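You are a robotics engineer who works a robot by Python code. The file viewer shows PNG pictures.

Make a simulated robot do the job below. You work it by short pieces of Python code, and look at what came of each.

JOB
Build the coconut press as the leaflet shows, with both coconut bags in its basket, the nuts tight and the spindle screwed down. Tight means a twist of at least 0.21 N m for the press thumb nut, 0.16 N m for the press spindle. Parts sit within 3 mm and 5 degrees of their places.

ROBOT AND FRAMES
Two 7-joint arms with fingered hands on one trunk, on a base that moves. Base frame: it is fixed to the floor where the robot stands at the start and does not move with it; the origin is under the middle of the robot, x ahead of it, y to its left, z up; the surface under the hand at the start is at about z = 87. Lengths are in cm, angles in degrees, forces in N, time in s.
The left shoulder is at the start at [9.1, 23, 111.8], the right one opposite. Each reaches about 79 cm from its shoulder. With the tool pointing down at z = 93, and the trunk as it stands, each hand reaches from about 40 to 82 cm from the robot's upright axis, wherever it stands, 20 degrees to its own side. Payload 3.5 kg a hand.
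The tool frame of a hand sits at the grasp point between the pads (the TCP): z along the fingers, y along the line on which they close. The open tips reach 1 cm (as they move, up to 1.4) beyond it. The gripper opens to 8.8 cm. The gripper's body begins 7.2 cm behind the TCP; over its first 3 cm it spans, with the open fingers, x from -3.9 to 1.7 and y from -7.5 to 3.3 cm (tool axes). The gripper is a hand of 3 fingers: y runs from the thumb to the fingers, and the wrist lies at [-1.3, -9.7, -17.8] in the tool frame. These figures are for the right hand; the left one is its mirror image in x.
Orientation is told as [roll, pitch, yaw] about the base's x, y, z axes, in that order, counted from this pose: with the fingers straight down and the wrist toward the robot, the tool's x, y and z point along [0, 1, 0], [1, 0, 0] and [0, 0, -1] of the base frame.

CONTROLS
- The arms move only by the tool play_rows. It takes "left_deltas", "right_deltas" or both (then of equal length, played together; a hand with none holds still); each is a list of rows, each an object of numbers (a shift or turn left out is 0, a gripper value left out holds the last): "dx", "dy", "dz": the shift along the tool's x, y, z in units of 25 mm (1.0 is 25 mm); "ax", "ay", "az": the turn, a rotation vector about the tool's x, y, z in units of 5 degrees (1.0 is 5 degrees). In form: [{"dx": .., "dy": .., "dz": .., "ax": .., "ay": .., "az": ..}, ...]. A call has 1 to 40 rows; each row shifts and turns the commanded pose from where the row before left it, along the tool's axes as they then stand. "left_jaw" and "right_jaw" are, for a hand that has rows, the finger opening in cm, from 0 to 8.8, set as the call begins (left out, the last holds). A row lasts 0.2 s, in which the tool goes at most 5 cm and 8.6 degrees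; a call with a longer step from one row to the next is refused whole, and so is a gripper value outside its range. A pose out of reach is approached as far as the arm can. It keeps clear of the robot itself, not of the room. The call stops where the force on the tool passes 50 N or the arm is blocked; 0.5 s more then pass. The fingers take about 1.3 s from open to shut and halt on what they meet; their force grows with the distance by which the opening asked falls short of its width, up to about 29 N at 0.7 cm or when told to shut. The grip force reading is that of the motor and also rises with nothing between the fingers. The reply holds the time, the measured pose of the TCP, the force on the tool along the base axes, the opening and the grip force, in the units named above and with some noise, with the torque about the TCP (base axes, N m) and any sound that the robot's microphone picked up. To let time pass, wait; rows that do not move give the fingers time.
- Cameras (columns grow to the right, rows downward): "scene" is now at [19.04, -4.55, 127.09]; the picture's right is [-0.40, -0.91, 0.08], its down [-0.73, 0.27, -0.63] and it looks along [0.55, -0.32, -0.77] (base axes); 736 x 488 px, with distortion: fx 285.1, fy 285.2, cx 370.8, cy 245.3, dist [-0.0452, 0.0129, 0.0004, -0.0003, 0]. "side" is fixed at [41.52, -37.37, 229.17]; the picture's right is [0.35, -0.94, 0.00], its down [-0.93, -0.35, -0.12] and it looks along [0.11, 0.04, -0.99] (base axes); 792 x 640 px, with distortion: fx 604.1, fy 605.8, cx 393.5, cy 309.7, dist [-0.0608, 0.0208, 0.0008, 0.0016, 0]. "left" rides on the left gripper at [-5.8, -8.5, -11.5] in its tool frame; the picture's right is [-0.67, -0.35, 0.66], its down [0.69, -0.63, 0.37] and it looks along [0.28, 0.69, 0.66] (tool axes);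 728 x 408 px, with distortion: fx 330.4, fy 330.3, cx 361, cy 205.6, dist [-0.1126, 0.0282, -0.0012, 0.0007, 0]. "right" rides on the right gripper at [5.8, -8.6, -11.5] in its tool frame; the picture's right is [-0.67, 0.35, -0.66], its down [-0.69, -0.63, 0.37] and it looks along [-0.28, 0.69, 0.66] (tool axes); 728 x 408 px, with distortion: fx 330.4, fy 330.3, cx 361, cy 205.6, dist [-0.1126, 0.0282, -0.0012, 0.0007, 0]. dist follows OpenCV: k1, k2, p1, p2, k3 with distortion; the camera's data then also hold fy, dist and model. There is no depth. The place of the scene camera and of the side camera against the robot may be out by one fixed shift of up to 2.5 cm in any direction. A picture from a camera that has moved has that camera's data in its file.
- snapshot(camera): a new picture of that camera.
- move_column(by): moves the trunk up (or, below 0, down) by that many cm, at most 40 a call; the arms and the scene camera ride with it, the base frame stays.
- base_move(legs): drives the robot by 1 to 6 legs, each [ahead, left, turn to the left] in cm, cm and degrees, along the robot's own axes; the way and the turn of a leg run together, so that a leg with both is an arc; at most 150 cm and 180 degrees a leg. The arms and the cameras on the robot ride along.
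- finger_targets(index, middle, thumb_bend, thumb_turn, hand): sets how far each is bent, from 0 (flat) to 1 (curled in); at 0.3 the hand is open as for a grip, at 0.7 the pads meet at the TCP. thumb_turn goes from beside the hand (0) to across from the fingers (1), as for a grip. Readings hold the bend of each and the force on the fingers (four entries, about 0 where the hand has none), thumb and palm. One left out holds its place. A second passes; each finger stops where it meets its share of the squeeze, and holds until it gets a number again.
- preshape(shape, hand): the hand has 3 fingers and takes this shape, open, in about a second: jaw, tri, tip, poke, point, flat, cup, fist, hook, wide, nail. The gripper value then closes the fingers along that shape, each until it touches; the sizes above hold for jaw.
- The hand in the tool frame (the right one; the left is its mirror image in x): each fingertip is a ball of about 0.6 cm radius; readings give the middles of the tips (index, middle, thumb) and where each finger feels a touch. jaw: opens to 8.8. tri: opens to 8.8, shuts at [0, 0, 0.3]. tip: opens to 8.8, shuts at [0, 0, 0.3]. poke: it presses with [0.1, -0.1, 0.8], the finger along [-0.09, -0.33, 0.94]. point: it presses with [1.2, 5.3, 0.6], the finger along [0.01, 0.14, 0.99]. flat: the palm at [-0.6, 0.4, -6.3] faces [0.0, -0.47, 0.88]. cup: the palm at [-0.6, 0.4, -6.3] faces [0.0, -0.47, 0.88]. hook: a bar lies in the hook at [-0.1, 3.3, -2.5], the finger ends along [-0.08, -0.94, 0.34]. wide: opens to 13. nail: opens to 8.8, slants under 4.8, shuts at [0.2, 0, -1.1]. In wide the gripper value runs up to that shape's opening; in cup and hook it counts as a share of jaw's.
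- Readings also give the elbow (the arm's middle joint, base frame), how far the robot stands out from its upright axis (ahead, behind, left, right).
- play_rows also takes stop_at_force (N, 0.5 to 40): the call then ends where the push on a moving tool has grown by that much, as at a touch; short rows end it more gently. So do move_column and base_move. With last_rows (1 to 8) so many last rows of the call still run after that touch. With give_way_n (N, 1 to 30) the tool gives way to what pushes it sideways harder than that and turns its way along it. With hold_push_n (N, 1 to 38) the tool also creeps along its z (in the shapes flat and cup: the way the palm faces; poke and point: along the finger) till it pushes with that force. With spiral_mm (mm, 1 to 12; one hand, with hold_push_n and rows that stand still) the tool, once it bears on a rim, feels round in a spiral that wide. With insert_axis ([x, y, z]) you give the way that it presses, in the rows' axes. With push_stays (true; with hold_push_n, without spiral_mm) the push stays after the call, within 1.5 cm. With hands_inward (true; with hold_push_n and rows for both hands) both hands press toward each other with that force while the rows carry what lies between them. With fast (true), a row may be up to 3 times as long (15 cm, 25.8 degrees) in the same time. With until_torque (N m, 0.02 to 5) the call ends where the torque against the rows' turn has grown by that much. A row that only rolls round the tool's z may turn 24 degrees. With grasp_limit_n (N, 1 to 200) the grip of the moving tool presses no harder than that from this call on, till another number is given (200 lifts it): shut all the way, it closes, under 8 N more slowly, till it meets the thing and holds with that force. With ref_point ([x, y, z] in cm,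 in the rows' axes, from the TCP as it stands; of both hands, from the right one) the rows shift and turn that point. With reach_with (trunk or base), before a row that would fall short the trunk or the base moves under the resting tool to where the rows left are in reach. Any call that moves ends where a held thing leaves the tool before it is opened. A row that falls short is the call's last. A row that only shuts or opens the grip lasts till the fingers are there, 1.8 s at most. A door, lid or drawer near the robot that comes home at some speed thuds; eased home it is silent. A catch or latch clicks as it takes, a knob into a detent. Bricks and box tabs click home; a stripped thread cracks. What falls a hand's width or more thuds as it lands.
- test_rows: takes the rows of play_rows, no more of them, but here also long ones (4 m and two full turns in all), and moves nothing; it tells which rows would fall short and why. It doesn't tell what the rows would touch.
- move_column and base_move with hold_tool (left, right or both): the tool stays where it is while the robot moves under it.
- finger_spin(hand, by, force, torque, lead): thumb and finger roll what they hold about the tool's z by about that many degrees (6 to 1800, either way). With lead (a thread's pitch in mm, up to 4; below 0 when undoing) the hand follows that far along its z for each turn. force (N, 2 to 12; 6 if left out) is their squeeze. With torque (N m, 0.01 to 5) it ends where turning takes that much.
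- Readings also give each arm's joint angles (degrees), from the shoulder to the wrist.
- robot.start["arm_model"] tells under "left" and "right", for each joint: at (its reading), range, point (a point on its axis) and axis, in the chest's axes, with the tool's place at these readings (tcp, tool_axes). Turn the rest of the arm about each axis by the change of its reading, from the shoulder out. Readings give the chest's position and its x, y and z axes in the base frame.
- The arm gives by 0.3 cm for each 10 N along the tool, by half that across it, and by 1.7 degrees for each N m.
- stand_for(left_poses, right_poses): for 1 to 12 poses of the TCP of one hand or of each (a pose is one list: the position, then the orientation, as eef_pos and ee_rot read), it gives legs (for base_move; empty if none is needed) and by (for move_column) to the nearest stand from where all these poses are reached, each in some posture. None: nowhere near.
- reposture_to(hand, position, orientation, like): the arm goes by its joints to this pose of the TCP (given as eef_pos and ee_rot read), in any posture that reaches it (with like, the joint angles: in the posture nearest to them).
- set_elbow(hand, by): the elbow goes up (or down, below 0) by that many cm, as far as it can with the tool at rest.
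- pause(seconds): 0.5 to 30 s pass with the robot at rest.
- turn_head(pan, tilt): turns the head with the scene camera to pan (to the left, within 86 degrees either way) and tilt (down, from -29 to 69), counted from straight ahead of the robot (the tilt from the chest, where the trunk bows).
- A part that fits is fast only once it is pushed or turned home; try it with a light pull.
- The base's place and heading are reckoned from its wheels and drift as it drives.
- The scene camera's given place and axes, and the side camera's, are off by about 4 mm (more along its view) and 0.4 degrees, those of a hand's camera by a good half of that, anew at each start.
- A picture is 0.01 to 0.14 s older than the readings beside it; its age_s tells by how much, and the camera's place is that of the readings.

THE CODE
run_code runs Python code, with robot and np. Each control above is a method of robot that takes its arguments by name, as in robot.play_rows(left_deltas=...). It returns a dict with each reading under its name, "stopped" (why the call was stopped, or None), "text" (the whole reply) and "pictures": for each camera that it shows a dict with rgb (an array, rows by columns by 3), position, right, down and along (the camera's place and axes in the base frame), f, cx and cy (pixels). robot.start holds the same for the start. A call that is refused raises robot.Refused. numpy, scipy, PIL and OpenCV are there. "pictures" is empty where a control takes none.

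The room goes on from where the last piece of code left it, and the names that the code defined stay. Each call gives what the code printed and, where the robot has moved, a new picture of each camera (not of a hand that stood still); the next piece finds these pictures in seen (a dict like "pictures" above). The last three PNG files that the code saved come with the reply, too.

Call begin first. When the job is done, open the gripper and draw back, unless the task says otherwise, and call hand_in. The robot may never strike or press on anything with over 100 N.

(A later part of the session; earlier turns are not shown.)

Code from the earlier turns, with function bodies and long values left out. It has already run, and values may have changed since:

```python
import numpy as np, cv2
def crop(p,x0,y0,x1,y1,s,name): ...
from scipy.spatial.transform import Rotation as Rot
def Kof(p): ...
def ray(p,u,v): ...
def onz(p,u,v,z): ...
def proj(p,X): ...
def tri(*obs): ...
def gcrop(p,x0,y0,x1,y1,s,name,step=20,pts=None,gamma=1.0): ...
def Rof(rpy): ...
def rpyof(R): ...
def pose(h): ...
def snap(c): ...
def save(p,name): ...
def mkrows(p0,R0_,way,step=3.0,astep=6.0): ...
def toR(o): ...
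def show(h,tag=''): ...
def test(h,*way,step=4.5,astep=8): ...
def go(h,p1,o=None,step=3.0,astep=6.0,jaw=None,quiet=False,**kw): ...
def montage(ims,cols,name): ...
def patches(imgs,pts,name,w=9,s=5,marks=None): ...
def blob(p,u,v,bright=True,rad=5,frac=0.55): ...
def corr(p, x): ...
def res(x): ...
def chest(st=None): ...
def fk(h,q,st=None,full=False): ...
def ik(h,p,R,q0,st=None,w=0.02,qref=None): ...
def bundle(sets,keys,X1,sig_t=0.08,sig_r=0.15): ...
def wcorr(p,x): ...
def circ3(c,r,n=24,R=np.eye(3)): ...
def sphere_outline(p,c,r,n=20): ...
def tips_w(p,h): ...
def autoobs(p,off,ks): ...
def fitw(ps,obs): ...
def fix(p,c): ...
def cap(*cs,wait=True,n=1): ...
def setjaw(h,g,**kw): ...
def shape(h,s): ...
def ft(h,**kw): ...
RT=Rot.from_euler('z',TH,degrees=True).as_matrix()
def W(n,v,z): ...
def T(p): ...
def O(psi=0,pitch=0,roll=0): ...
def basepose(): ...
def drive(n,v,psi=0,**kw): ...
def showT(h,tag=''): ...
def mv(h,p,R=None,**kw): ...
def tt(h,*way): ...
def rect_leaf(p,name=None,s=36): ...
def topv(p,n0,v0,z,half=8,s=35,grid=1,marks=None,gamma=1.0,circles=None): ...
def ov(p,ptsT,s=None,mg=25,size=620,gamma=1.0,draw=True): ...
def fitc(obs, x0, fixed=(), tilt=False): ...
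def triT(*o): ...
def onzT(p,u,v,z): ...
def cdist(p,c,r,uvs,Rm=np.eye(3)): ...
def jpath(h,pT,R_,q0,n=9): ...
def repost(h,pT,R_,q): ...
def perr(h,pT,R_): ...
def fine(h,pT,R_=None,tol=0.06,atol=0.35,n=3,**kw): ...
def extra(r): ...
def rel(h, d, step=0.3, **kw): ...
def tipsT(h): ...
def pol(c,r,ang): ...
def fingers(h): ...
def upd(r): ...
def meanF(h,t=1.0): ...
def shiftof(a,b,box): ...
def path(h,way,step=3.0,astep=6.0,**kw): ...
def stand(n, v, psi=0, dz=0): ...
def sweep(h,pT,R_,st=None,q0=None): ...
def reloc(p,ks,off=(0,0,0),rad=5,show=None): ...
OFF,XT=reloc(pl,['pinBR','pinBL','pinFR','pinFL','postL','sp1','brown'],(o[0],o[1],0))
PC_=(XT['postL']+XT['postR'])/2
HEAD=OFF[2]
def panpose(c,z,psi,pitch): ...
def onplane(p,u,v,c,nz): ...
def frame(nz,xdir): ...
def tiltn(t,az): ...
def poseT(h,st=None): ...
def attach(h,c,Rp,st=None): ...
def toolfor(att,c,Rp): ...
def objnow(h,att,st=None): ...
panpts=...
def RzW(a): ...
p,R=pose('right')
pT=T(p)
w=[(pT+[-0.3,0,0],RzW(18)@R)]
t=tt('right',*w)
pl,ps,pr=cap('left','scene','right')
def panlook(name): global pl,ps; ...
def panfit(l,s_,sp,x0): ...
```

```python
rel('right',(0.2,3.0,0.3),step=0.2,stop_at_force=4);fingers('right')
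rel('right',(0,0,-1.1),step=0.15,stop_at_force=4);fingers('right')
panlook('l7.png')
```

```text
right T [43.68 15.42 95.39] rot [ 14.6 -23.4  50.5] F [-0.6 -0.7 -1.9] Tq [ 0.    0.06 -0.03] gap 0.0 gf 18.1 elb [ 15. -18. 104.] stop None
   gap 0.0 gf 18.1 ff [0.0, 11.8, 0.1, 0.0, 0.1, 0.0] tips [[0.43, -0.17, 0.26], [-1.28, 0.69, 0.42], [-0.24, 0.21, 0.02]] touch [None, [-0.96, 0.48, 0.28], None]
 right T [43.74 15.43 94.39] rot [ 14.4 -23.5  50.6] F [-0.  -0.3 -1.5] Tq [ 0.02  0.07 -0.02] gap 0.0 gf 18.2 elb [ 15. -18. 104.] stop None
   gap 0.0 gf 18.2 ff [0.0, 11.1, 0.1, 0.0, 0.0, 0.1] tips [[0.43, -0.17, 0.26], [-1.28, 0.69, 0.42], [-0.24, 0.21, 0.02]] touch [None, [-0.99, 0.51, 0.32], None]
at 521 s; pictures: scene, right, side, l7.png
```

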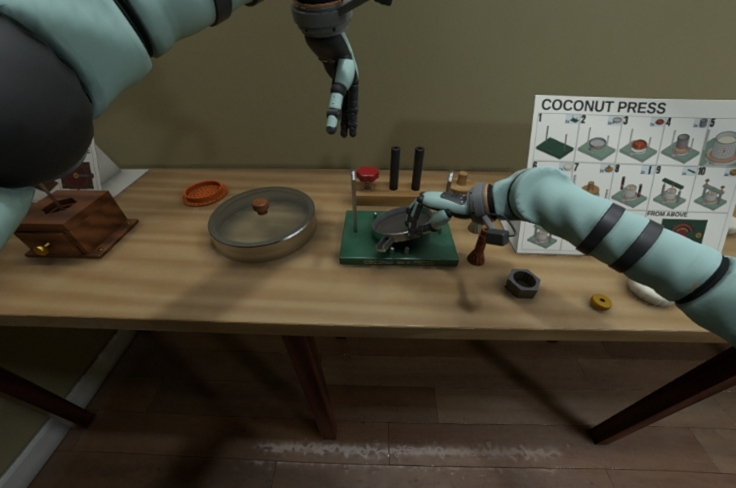

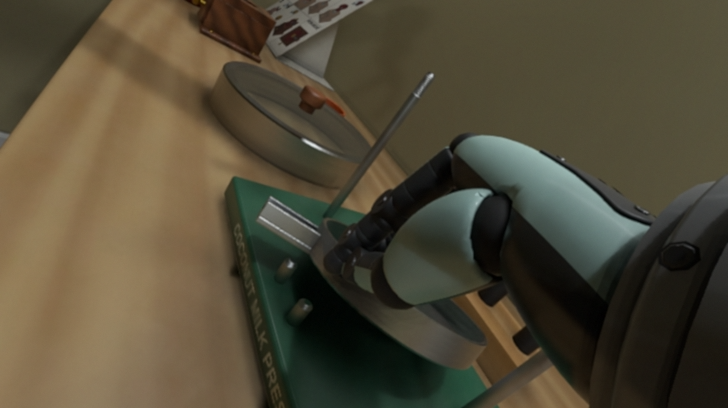

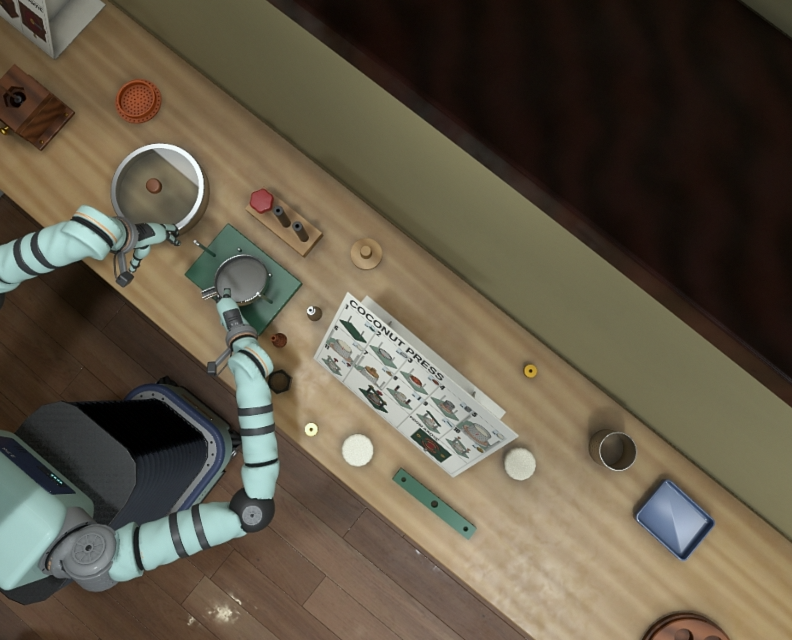

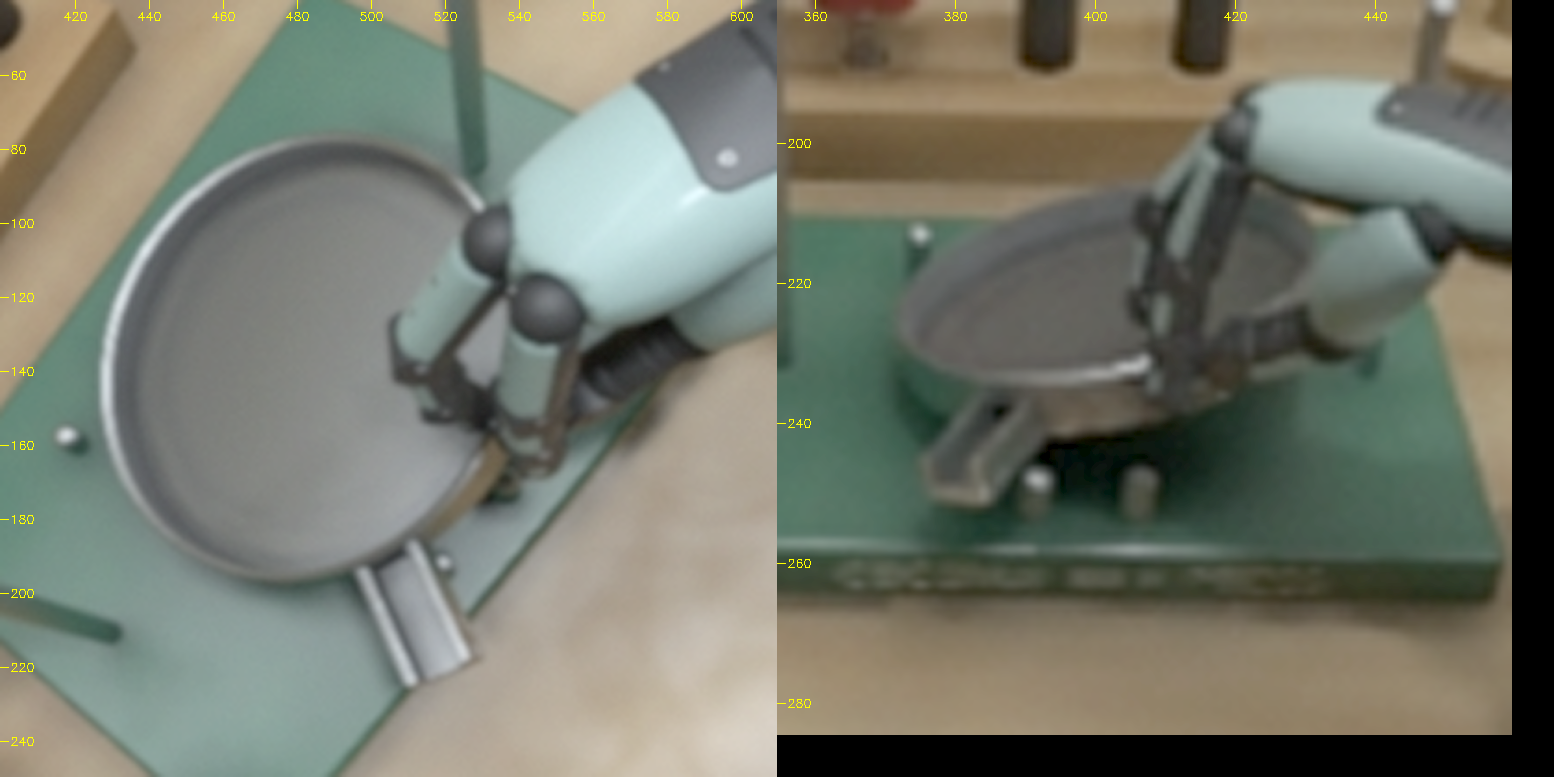

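```python
x=panfit([(492,76),(450,94),(428,141),(442,178),(478,196),(510,182),(530,161),(527,92)],[(407,206.5),(385,213),(372,226),(385,233.5),(404,232),(431,214)],[(526,216),(510.5,224)],(50,16.5,92.5,6.05,-15,12))
```

```text
[ 50.43  16.52  92.6    6.05 -14.45  12.34] 0.79 tilt 18.9 az 50
spout end [42.19 21.2  92.75] dir 150.4
bottom centre [50.05 16.06 90.87] lowest [53.67 20.64 88.87]
   pinBR radius 6.43 lateral 0.53 top above bottom -0.31
   pinBL radius 7.72 lateral -7.50 top above bottom 2.09
   pinFR radius 5.81 lateral 2.73 top above bottom -1.71
   pinFL radius 6.51 lateral 0.33 top above bottom -0.98
at 521 s; pictures: none, as the robot has not moved
```

```python
p,R=pose('right')
path('right',[((43.6,14.3,95.1),R),((43.6,12.3,95.1),R),((44.2,10.8,95.0),R)],step=0.2,stop_at_force=4);fingers('right')
panlook('l8.png')
```

```text
right T [44.22 10.78 94.79] rot [ 14.5 -23.5  50.5] F [-0.   1.4 -1.8] Tq [-0.02  0.07  0.09] gap 0.0 gf 18.3 elb [ 14. -20. 104.] stop None
   gap 0.0 gf 18.3 ff [0.1, 13.0, 0.1, 0.1, 20.6, 0.0] tips [[0.43, -0.17, 0.26], [-1.31, 0.9, 0.48], [-0.46, 0.16, -0.04]] touch [None, [-1.3, 0.62, 0.27], [-0.5, 0.17, 0.2]]
at 528 s; pictures: scene, right, side, l8.png
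```

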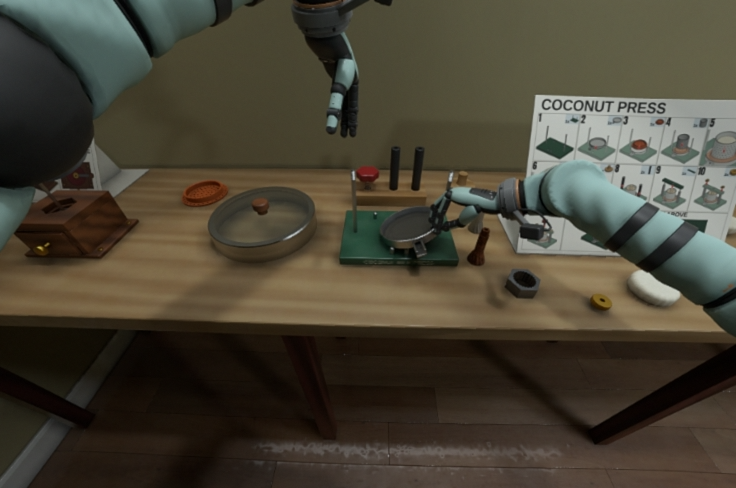

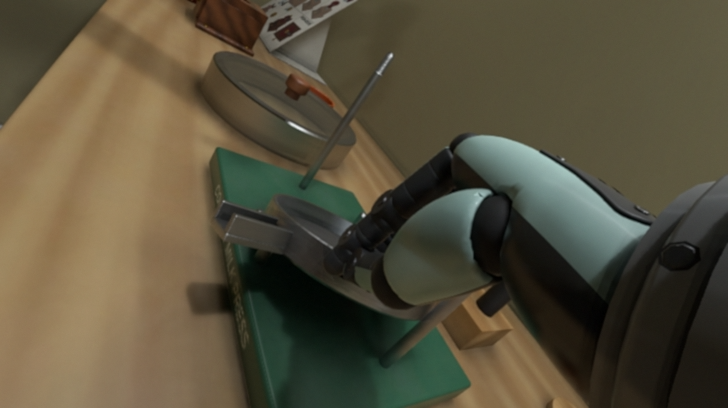

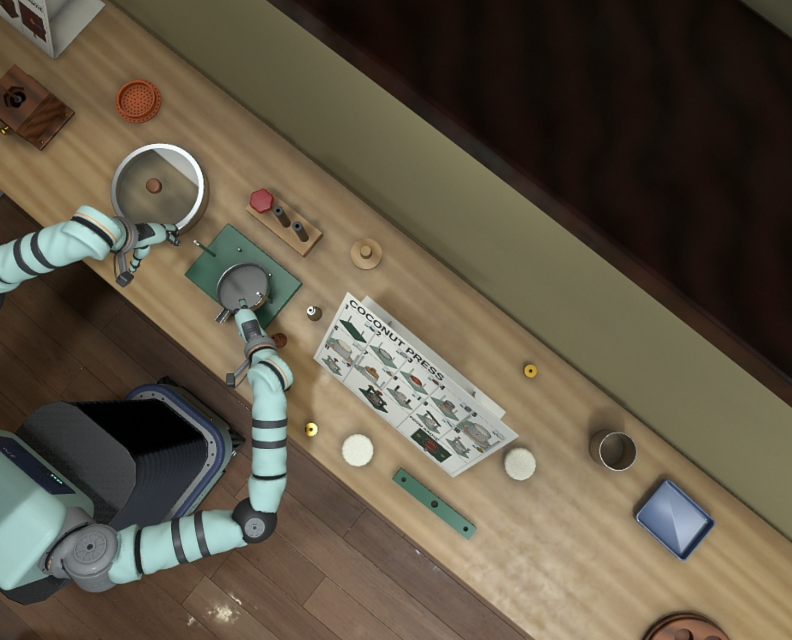

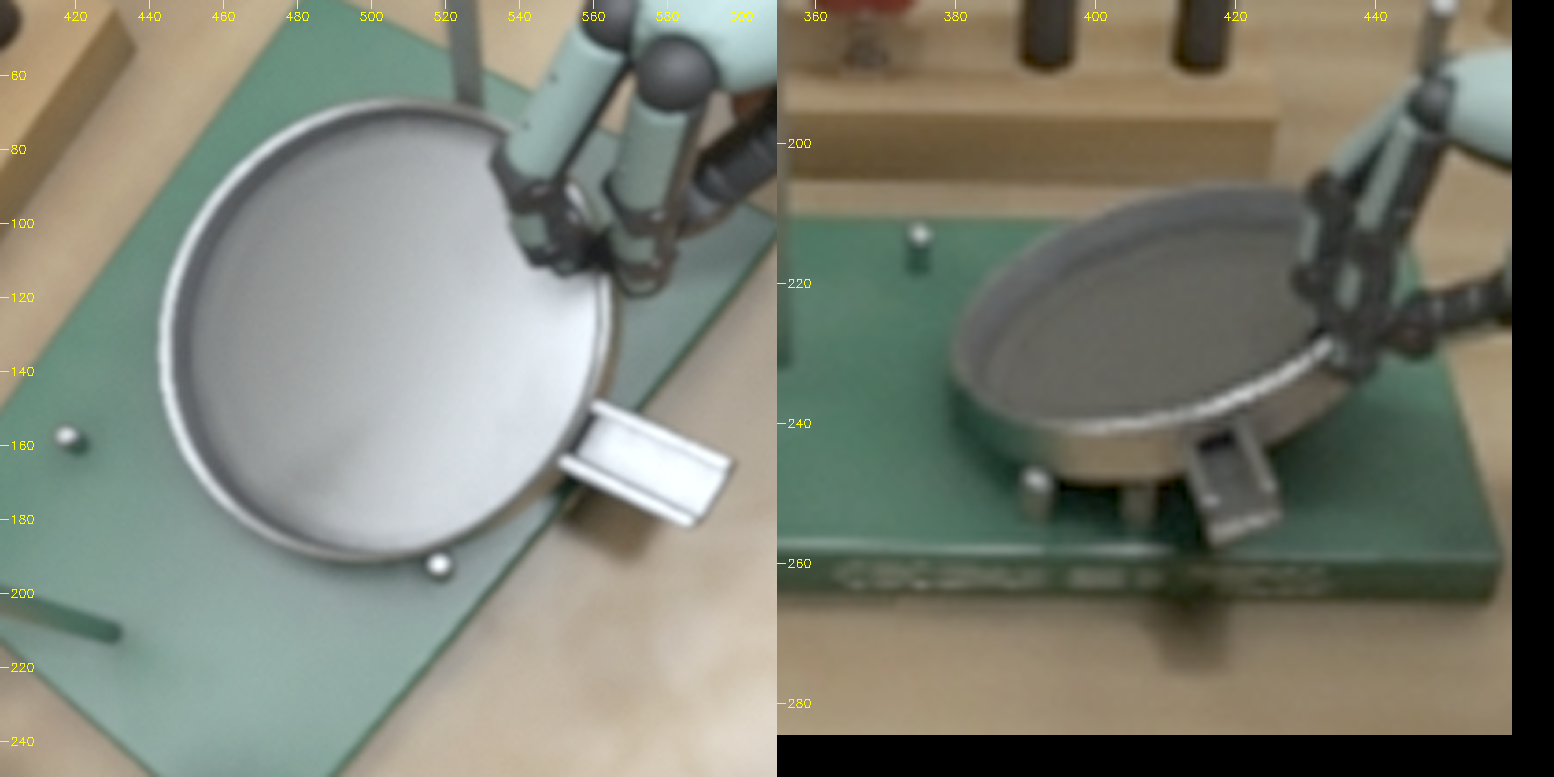

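```python
x=panfit([(505,67),(465,85),(444,132),(458,171),(497,190.5),(535,179),(563,125),(535,75)],[(421,206),(397,213),(379.5,230),(400,240.5),(428,232.5)],[(597,165.5),(587,181)],(49.2,15,92.5,6.05,-18,8))
```

```text
[ 49.06  15.11  92.77   6.05 -19.08   6.52] 0.71 tilt 20.1 az 72
spout end [39.67 14.26 93.71] dir -174.8
bottom centre [48.86 14.51 91.05] lowest [50.74 19.99 88.93]
   pinBR radius 6.77 lateral 2.61 top above bottom -0.65
   pinBL radius 9.64 lateral -6.36 top above bottom 2.46
   pinFR radius 5.06 lateral -2.14 top above bottom -0.65
   pinFL radius 6.46 lateral -4.82 top above bottom 0.29
at 528 s; pictures: none, as the robot has not moved
```

```python
rel('right',(1.35,2.9,0.1),step=0.15,stop_at_force=4);fingers('right')
panlook('l9.png')
```

```text
right T [45.6  13.62 94.96] rot [ 14.5 -23.5  50.6] F [-0.2  0.8 -0.8] Tq [-0.    0.01  0.05] gap 0.0 gf 18.3 elb [ 15. -18. 104.] stop None
   gap 0.0 gf 18.3 ff [0.0, 8.9, 0.0, 0.1, 16.0, 0.0] tips [[0.66, -0.37, 0.11], [-1.26, 0.71, 0.41], [-0.06, 0.39, -0.07]] touch [None, [-1.03, 0.46, 0.21], [-0.1, 0.25, 0.04]]
at 533 s; pictures: scene, right, side, l9.png
```

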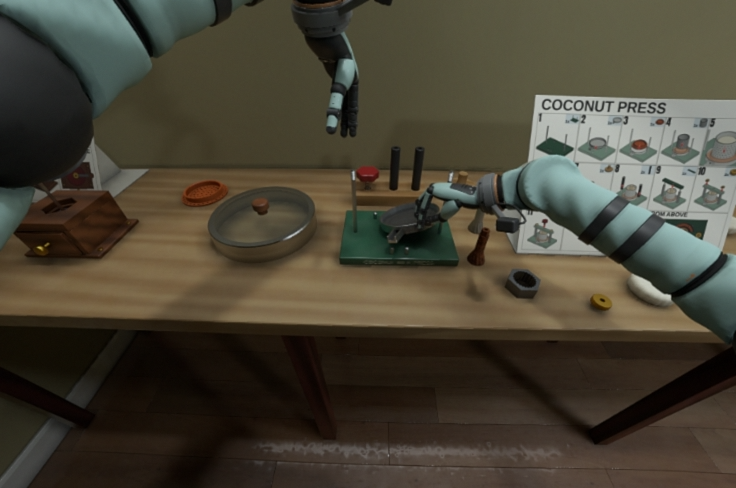

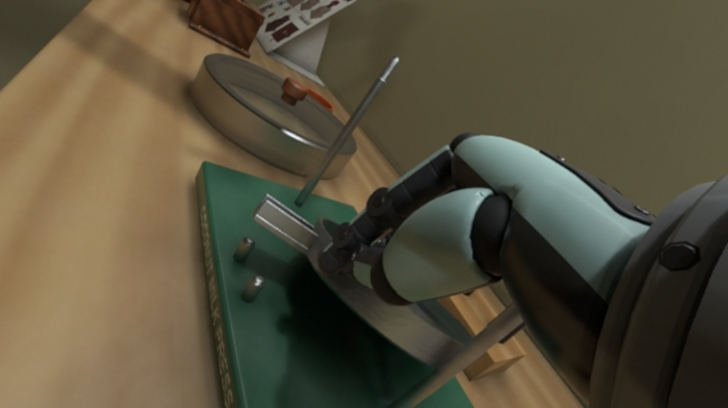

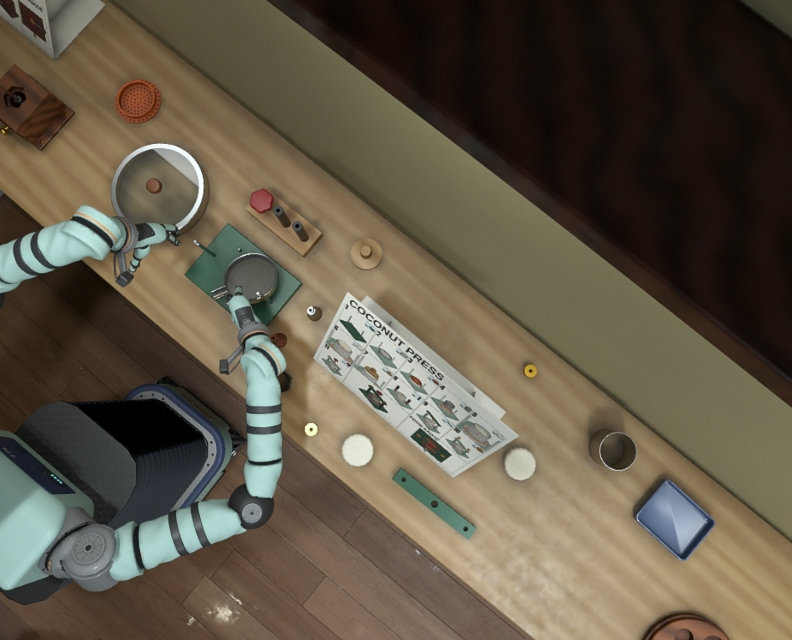

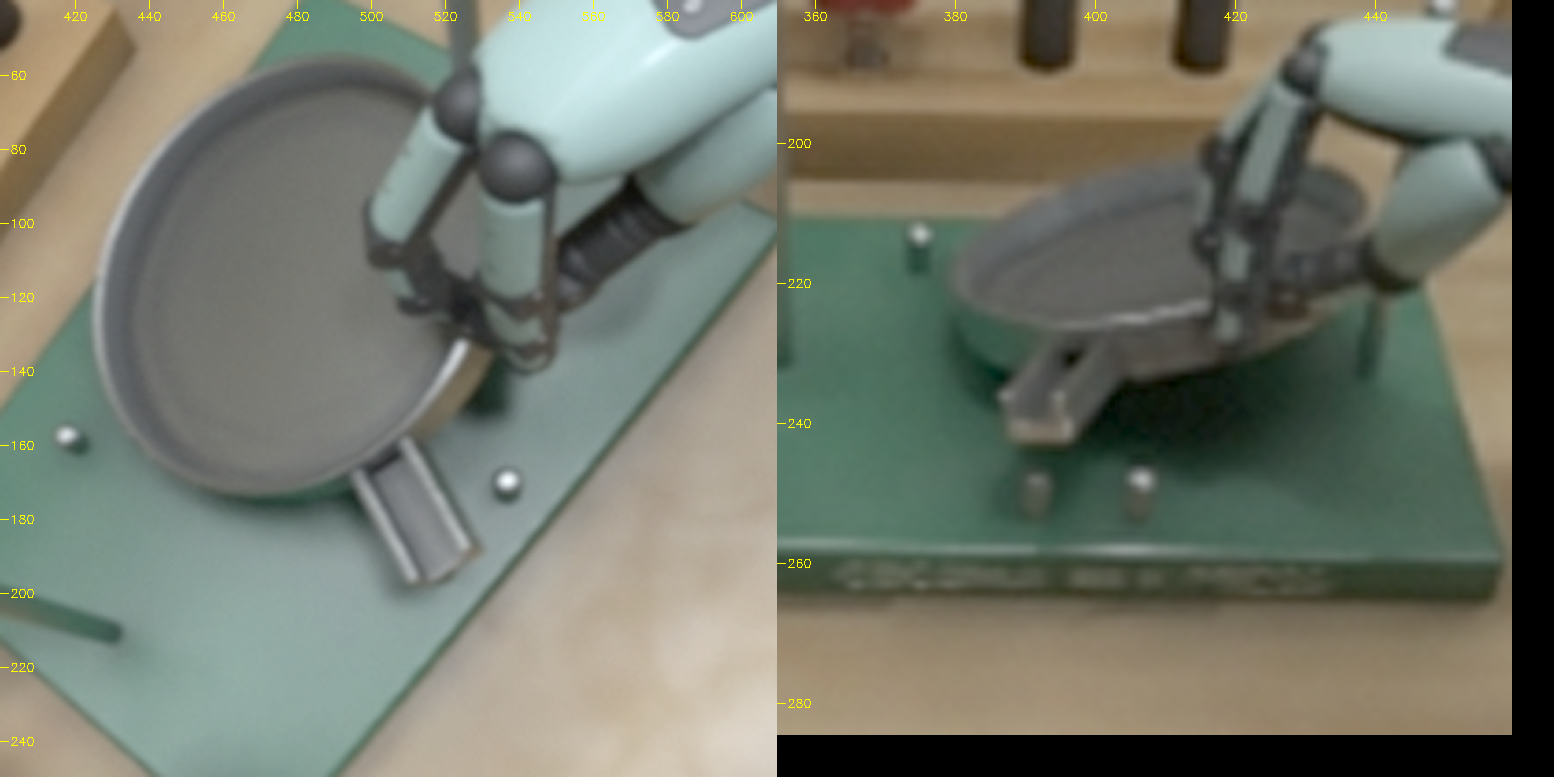

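```python
p,R=pose('right')
path('right',[((44.3,13.3,95.1),R),((43.6,12.3,95.1),R),((44.2,10.9,95.0),R)],step=0.2,stop_at_force=4);fingers('right')
panlook('l10.png')
```

```text
right T [44.33 10.9  94.92] rot [ 14.4 -23.4  50.4] F [0.1 0.1 0.9] Tq [-0.01 -0.03 -0.03] gap 0.0 gf 18.0 elb [ 14. -20. 104.] stop None
   gap 0.0 gf 18.0 ff [0.0, 0.0, 0.0, 0.0, 0.0, 0.1] tips [[0.75, -0.35, 0.15], [-0.62, 0.38, 0.37], [-0.03, 0.29, -0.02]] touch None
at 538 s; pictures: scene, right, side, l10.png
```

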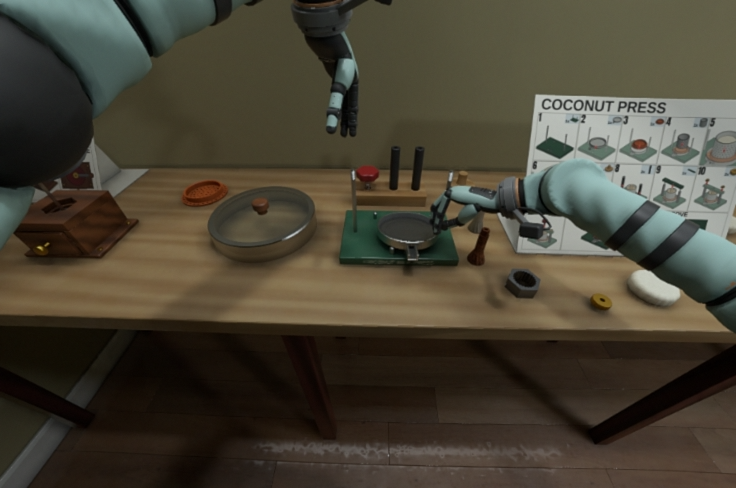

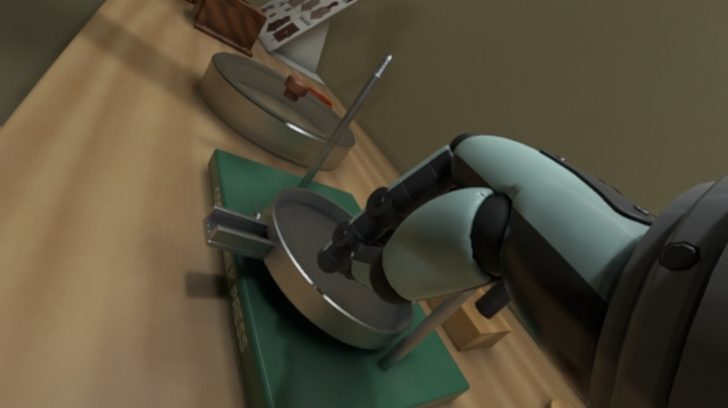

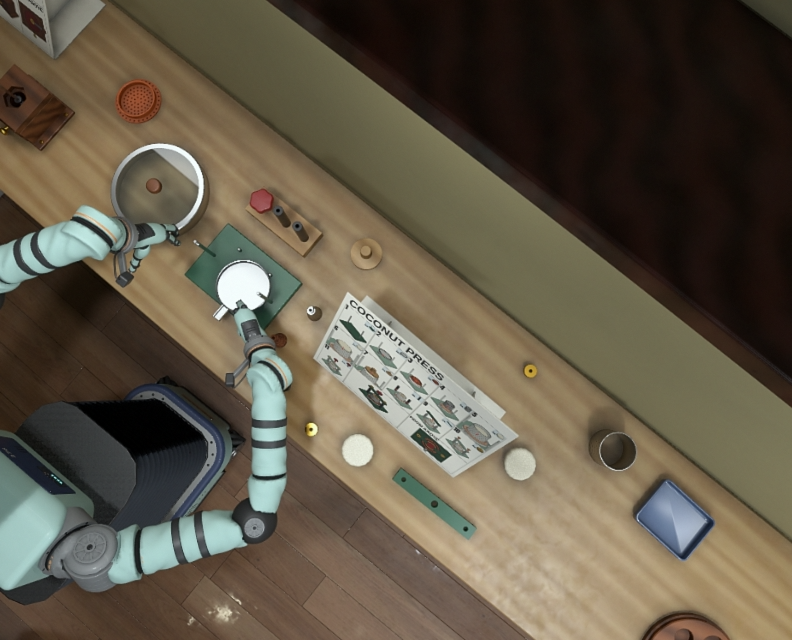

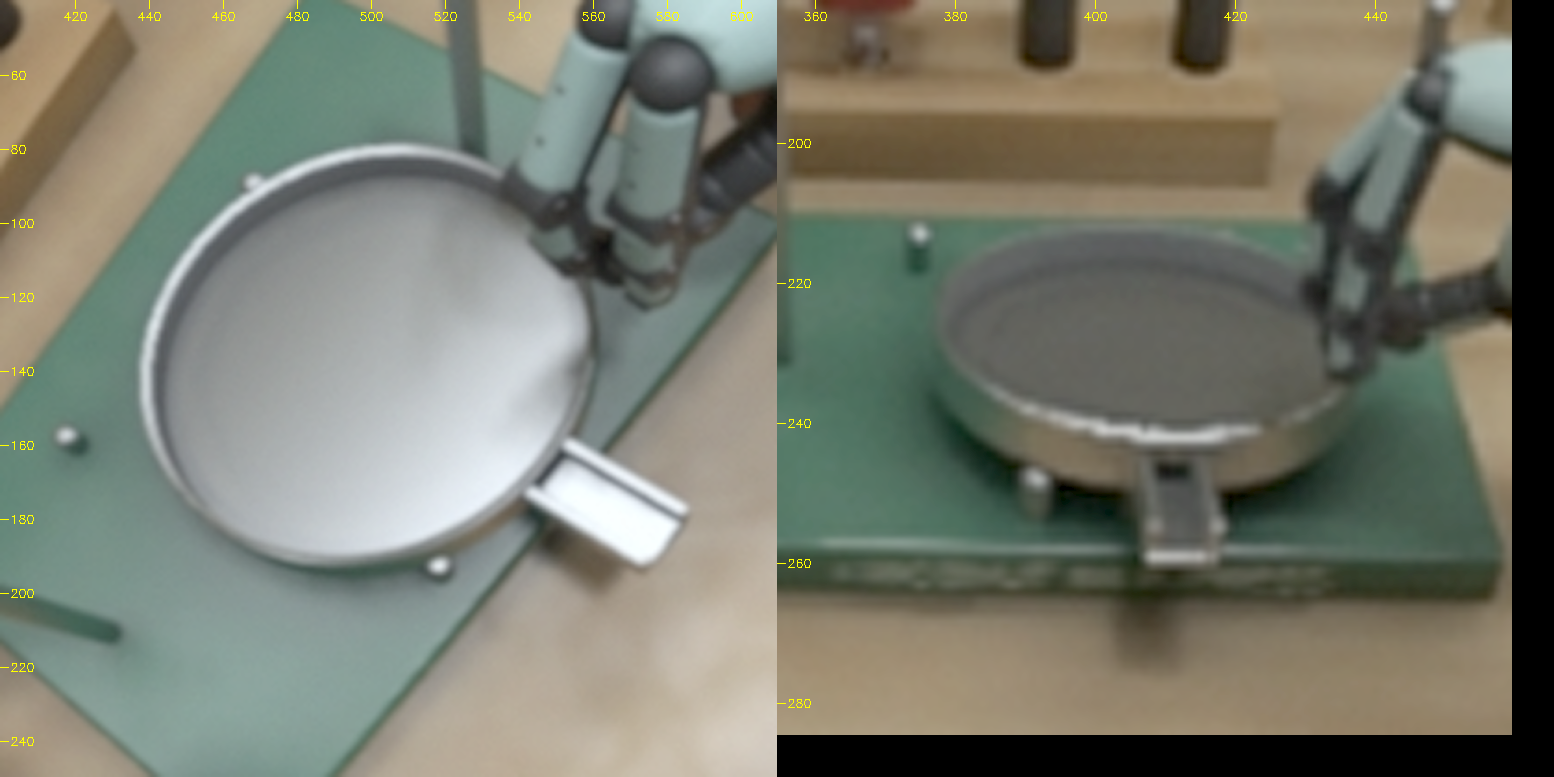

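```python
x=panfit([(507,80),(465,93),(439,139),(452,173),(492,192),(535,177),(560,132),(535,87.5)],[(405,211.5),(385,215.5),(377.3,226),(392,238),(410,242),(432,236.5)],[(585,178),(574.5,191)],(49.4,15.1,91.5,6.05,0,10))
mv('right',(42.5,10.5,97),O(45,-10),step=0.6,astep=3,jaw=1.2);fingers('right')
```

```text
[49.27 15.38 91.77  6.05  0.16  6.92] 0.71 tilt 6.9 az -1
spout end [39.89 15.38 92.51] dir -180.0
bottom centre [49.05 15.39 89.96] lowest [55.17 15.39 89.21]
   pinBR radius 6.84 lateral 3.07 top above bottom 1.19
   pinBL radius 9.10 lateral -6.47 top above bottom 1.15
   pinFR radius 5.08 lateral -0.58 top above bottom -0.16
   pinFL radius 6.05 lateral -3.44 top above bottom -0.16
 right T [42.45 10.4  97.23] rot [ 0.3 -9.8 45.2] F [ 0.2 -0.7  0.2] Tq [-0.03  0.02  0.02] gap 1.0 gf 0.1 elb [ 14. -20. 111.] stop None
   gap 1.0 gf 0.1 ff [0.0, 0.0, 0.0, 0.0, 0.0, 0.0] tips [[0.85, 1.2, 0.38], [-0.65, 1.19, 0.35], [0.0, -1.19, 0.32]] touch None
at 540 s; pictures: scene, right, side
```

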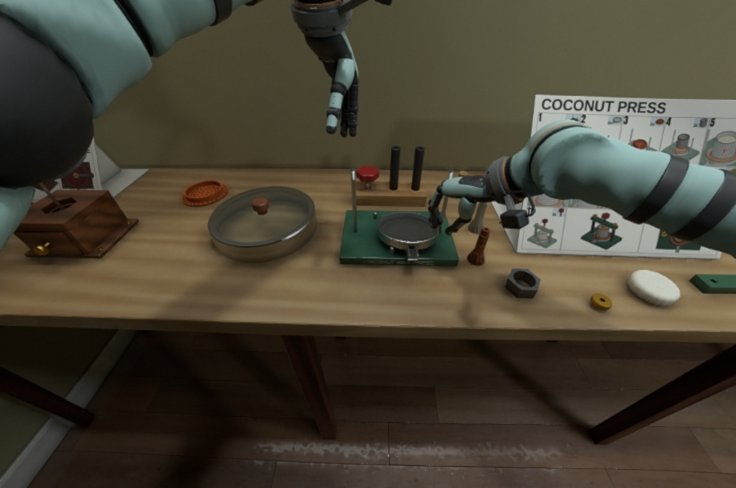

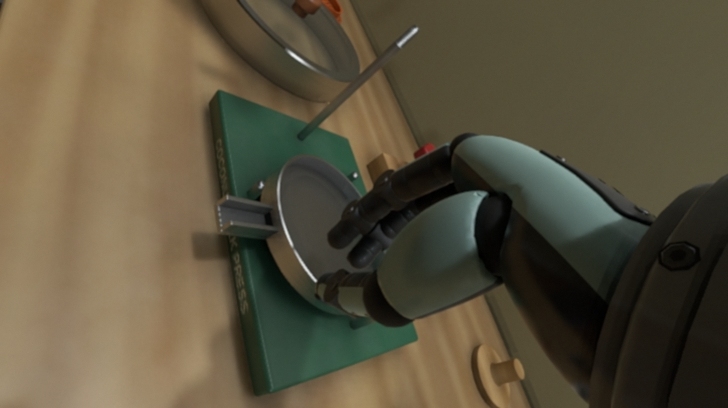

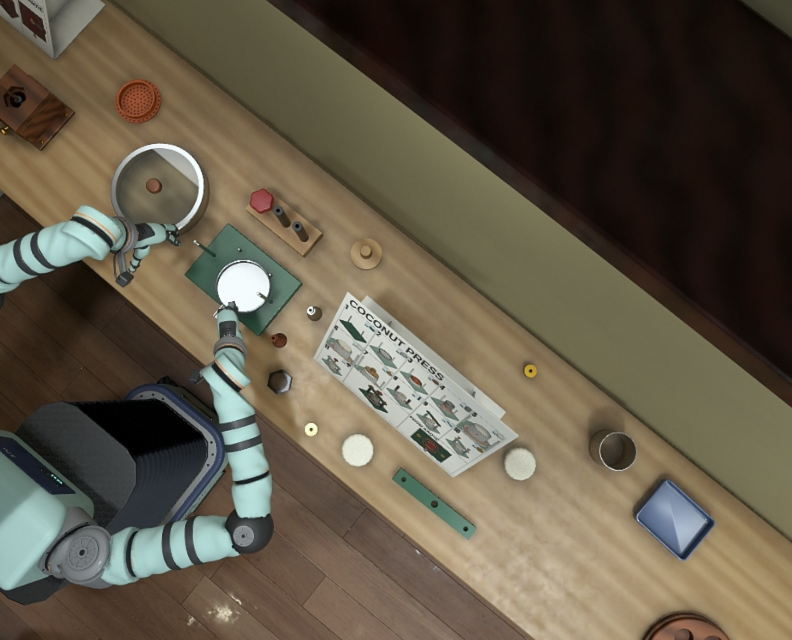

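```python
ZP=88.85
Fp=frame(tiltn(7.7,-3),180);cR=np.array([49.27,15.36,ZP+6.17*np.sin(np.radians(7.7))+1.82])
# grasp in the pan frame, as it was on the bench
F0=frame([0,0,1],180);g0=np.r_[pol((0,0),6.05,216),1.36-1.83];R_g=RT.T@O(36,-7)
GP=(F0.T@g0,F0.T@R_g)
def grasp_on(c,Fp,GP,up=0): return c+Fp@GP[0]+up*Fp[:,2],RT@Fp@GP[1]
w=grasp_on(cR,Fp,GP,2.5);print(w[0],rpyof(RT.T@w[1]))
fine('right',*w,step=0.8,astep=3,jaw=1.5,stop_at_force=3);fingers('right')
pl,pr=cap('left','right');pts=panpts(cR,Fp)
montage([ov(pl,pts,size=720),ov(pr,pts,size=720)],2,'l11.png')
```

```text
[44.69 11.79 94.14] [ 4.83 -1.   35.64]
 right T [44.85 11.68 94.01] rot [ 4.5 -1.  35.6] F [0.9 1.5 0.8] Tq [0.   0.   0.03] gap 1.4 gf 0.1 elb [ 17. -16. 111.] stop None
   gap 1.4 gf 0.1 ff [0.0, 0.0, 0.0, 0.0, 0.0, 0.0] tips [[0.83, 1.36, 0.32], [-0.73, 1.32, 0.31], [0.01, -1.38, 0.32]] touch None
at 545 s; pictures: scene, right, side, l11.png
```

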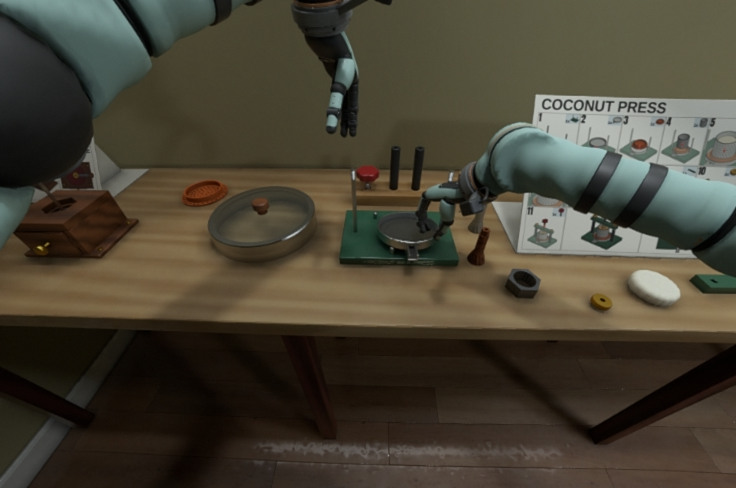

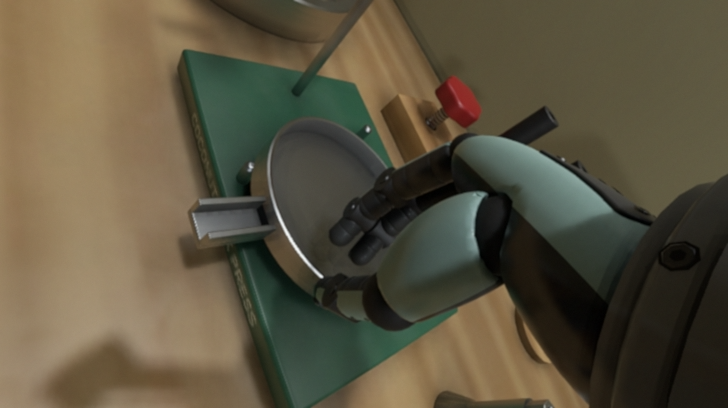

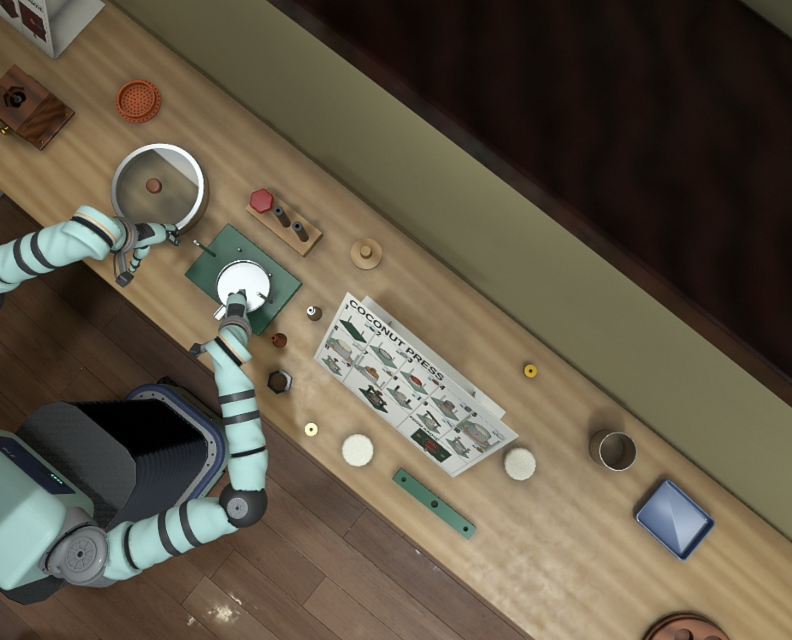

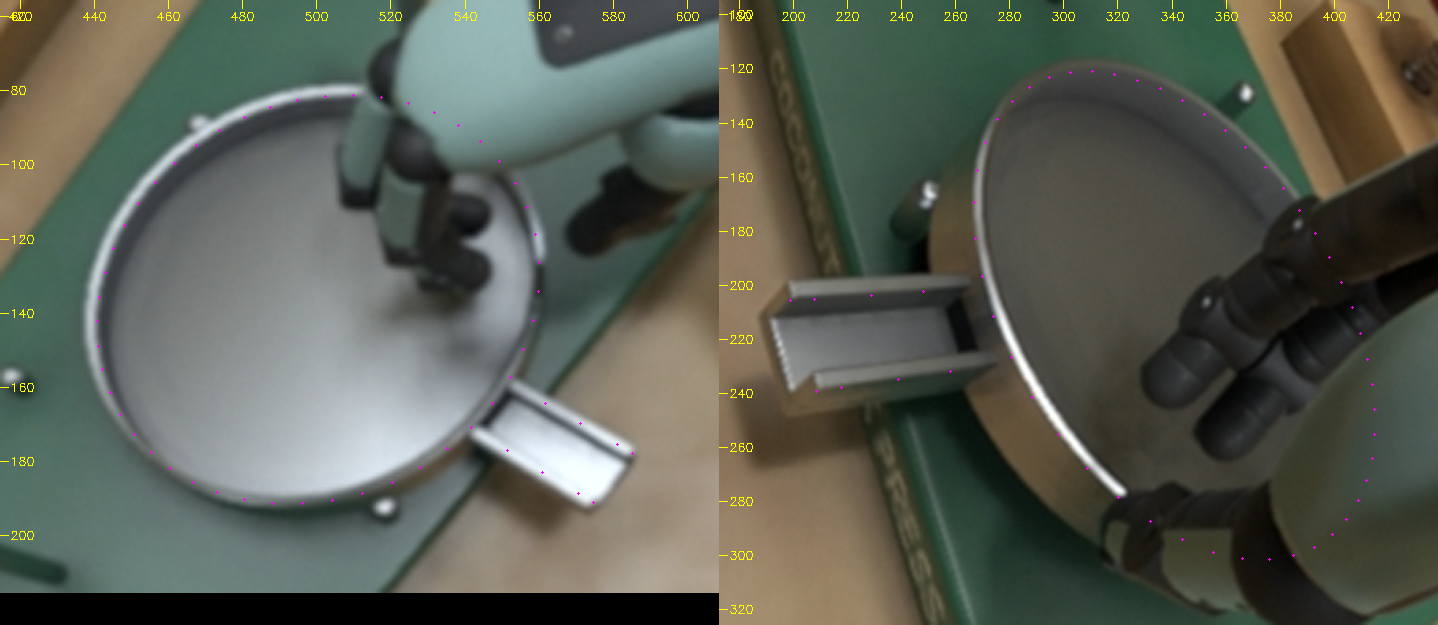

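```python
cR=cR+[0.03,0,0.1]
w=grasp_on(cR,Fp,GP,0)
fine('right',*w,step=0.3,stop_at_force=2.5,n=1);fingers('right')
setjaw('right',0,grasp_limit_n=16);fingers('right');showT('right')
pl,pr=cap('left','right');pts=panpts(cR,Fp)
montage([ov(pl,pts,size=720),ov(pr,pts,size=720)],2,'l12.png')
ATT=attach('right',cR,Fp)
def panseat(t,az,d=(0,0),yaw=0):
    nz=tiltn(t,az);F=frame(nz,180+HEAD+yaw);u=np.array([np.cos(np.radians(az)),np.sin(np.radians(az)),0])
    C=np.array([PC_[0]+d[0],PC_[1]+d[1],ZP])+6.17*u
    dn=u-nz*(u@nz);dn/=np.linalg.norm(dn)
    return C-6.17*dn+1.92*nz,F
```

```text
right T [44.36 11.81 91.83] rot [ 4.9 -0.7 35.6] F [ 0.1 -0.3  1.2] Tq [-0.   -0.02 -0.02] gap 1.45 gf 0.0 elb [ 17. -16. 110.] stop None
   gap 1.45 gf 0.0 ff [1.1, 0.0, 0.1, 0.0, 0.0, 0.0] tips [[0.66, 1.27, 0.37], [-0.73, 1.32, 0.31], [0.01, -1.38, 0.32]] touch [[0.97, 1.4, 0.95], None, None]
   gap 0.01 gf 16.3 ff [9.9, 7.8, 0.0, 0.0, 15.7, 0.0] tips [[0.86, 0.41, 0.29], [-0.6, 0.36, 0.29], [0.01, -0.6, 0.23]] touch [[0.86, 0.03, 0.57], [-0.62, -0.01, 0.29], [-0.01, -0.31, 0.28]]
 right T [44.38 11.76 91.81] rot [ 4.9 -0.7 35.5] F [ 0.2 -0.3  1.1] Tq [ 0.03 -0.02  0.  ] gap 0.01 gf 16.3 elb [ 17. -16. 110.] stop None
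at 549 s; pictures: scene, right, side, l12.png
```

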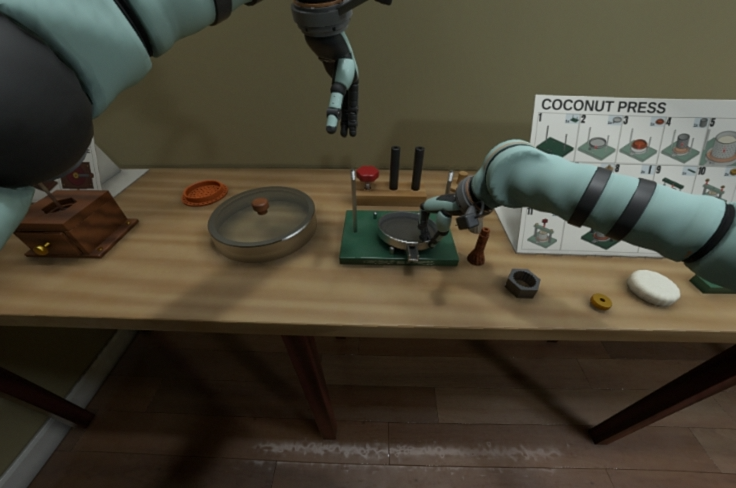

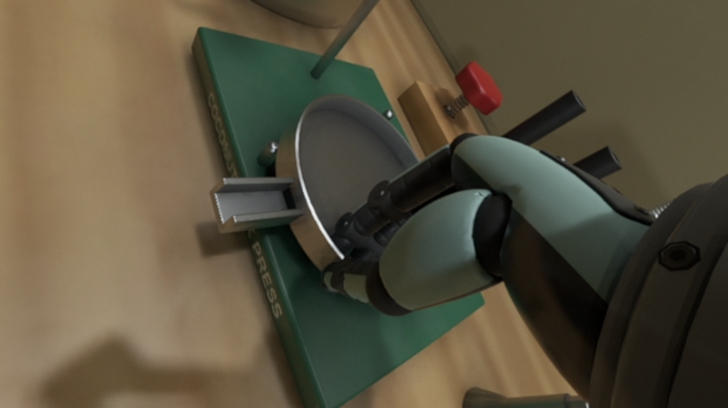

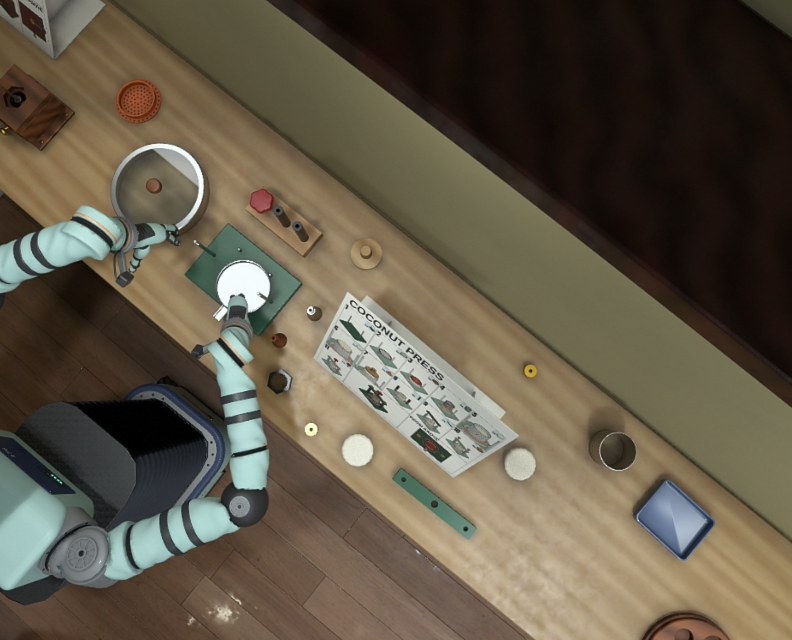

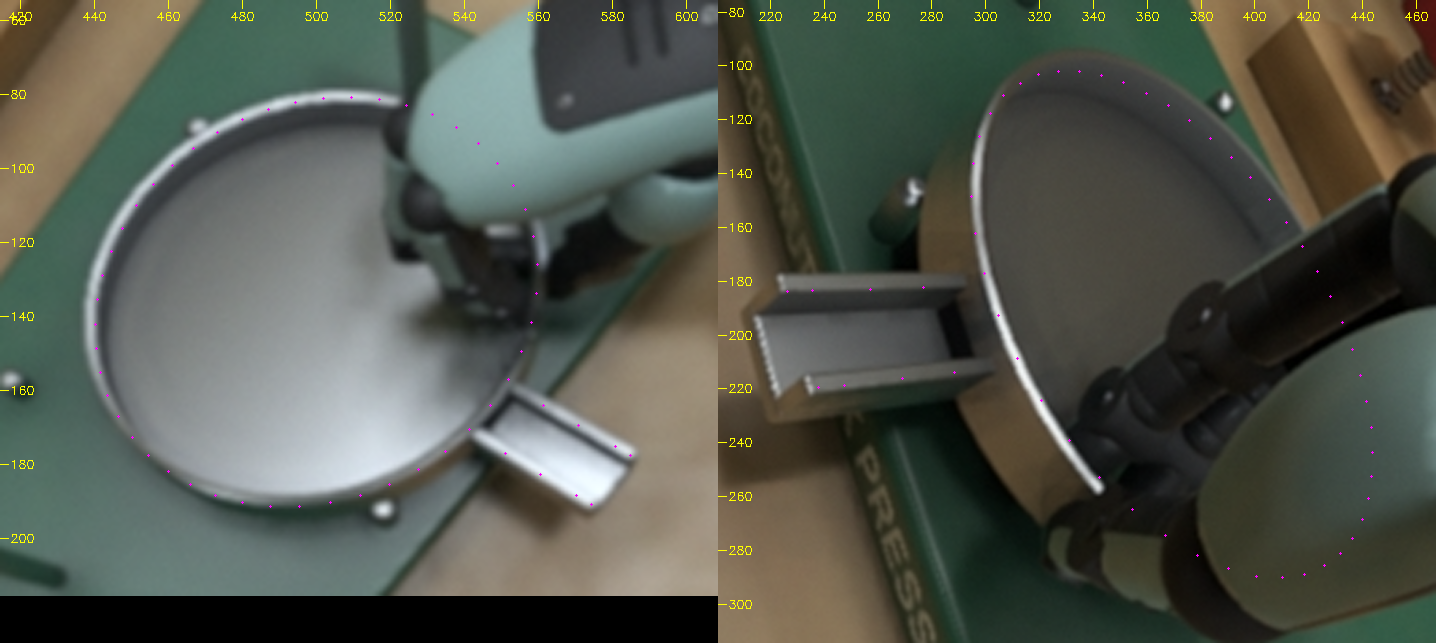

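```python
def pitched(R,a): return R@Rot.from_euler('x',a,degrees=True).as_matrix()
print(rpyof(RT.T@pitched(O(0),5)))
sg=1 if rpyof(RT.T@pitched(O(0),5))[1]<0 else -1
p0,R0t=poseT('right')
c1,F1=panseat(9.5,0,d=(-0.15,0))
pt,Rt=toolfor(ATT,c1,F1);Rt=pitched(Rt,sg*7);print(c1,pt,rpyof(RT.T@Rt))
path('right',[(p0+[0,0,0.35],pitched(RT@R0t,sg*6)),(pt,Rt)],step=0.15,astep=1.5,stop_at_force=3.5);fingers('right')
pl,pr=cap('left','right');pts=panpts(c1,F1)
montage([ov(pl,pts,size=720),ov(pr,pts,size=720)],2,'l13.png')
```

```text
[-0.  5. -0.]
[50.91 17.25 91.76] [45.93 13.76 92.17] [ 5.47 -5.84 33.54]
 right T [45.93 13.8  92.17] rot [ 5.3 -5.6 33.8] F [ 0.4  0.  -2.2] Tq [-0.07 -0.02  0.05] gap 0.01 gf 15.5 elb [ 18. -16. 109.] stop None
   gap 0.01 gf 15.5 ff [8.5, 9.7, 0.0, 0.0, 17.3, 0.0] tips [[0.8, 0.29, 0.36], [-1.0, 0.34, 0.39], [-0.2, -0.67, 0.18]] touch [[0.82, 0.02, 0.39], [-1.1, 0.08, 0.24], [-0.02, -0.29, 0.38]]
at 555 s; pictures: scene, right, side, l13.png
```

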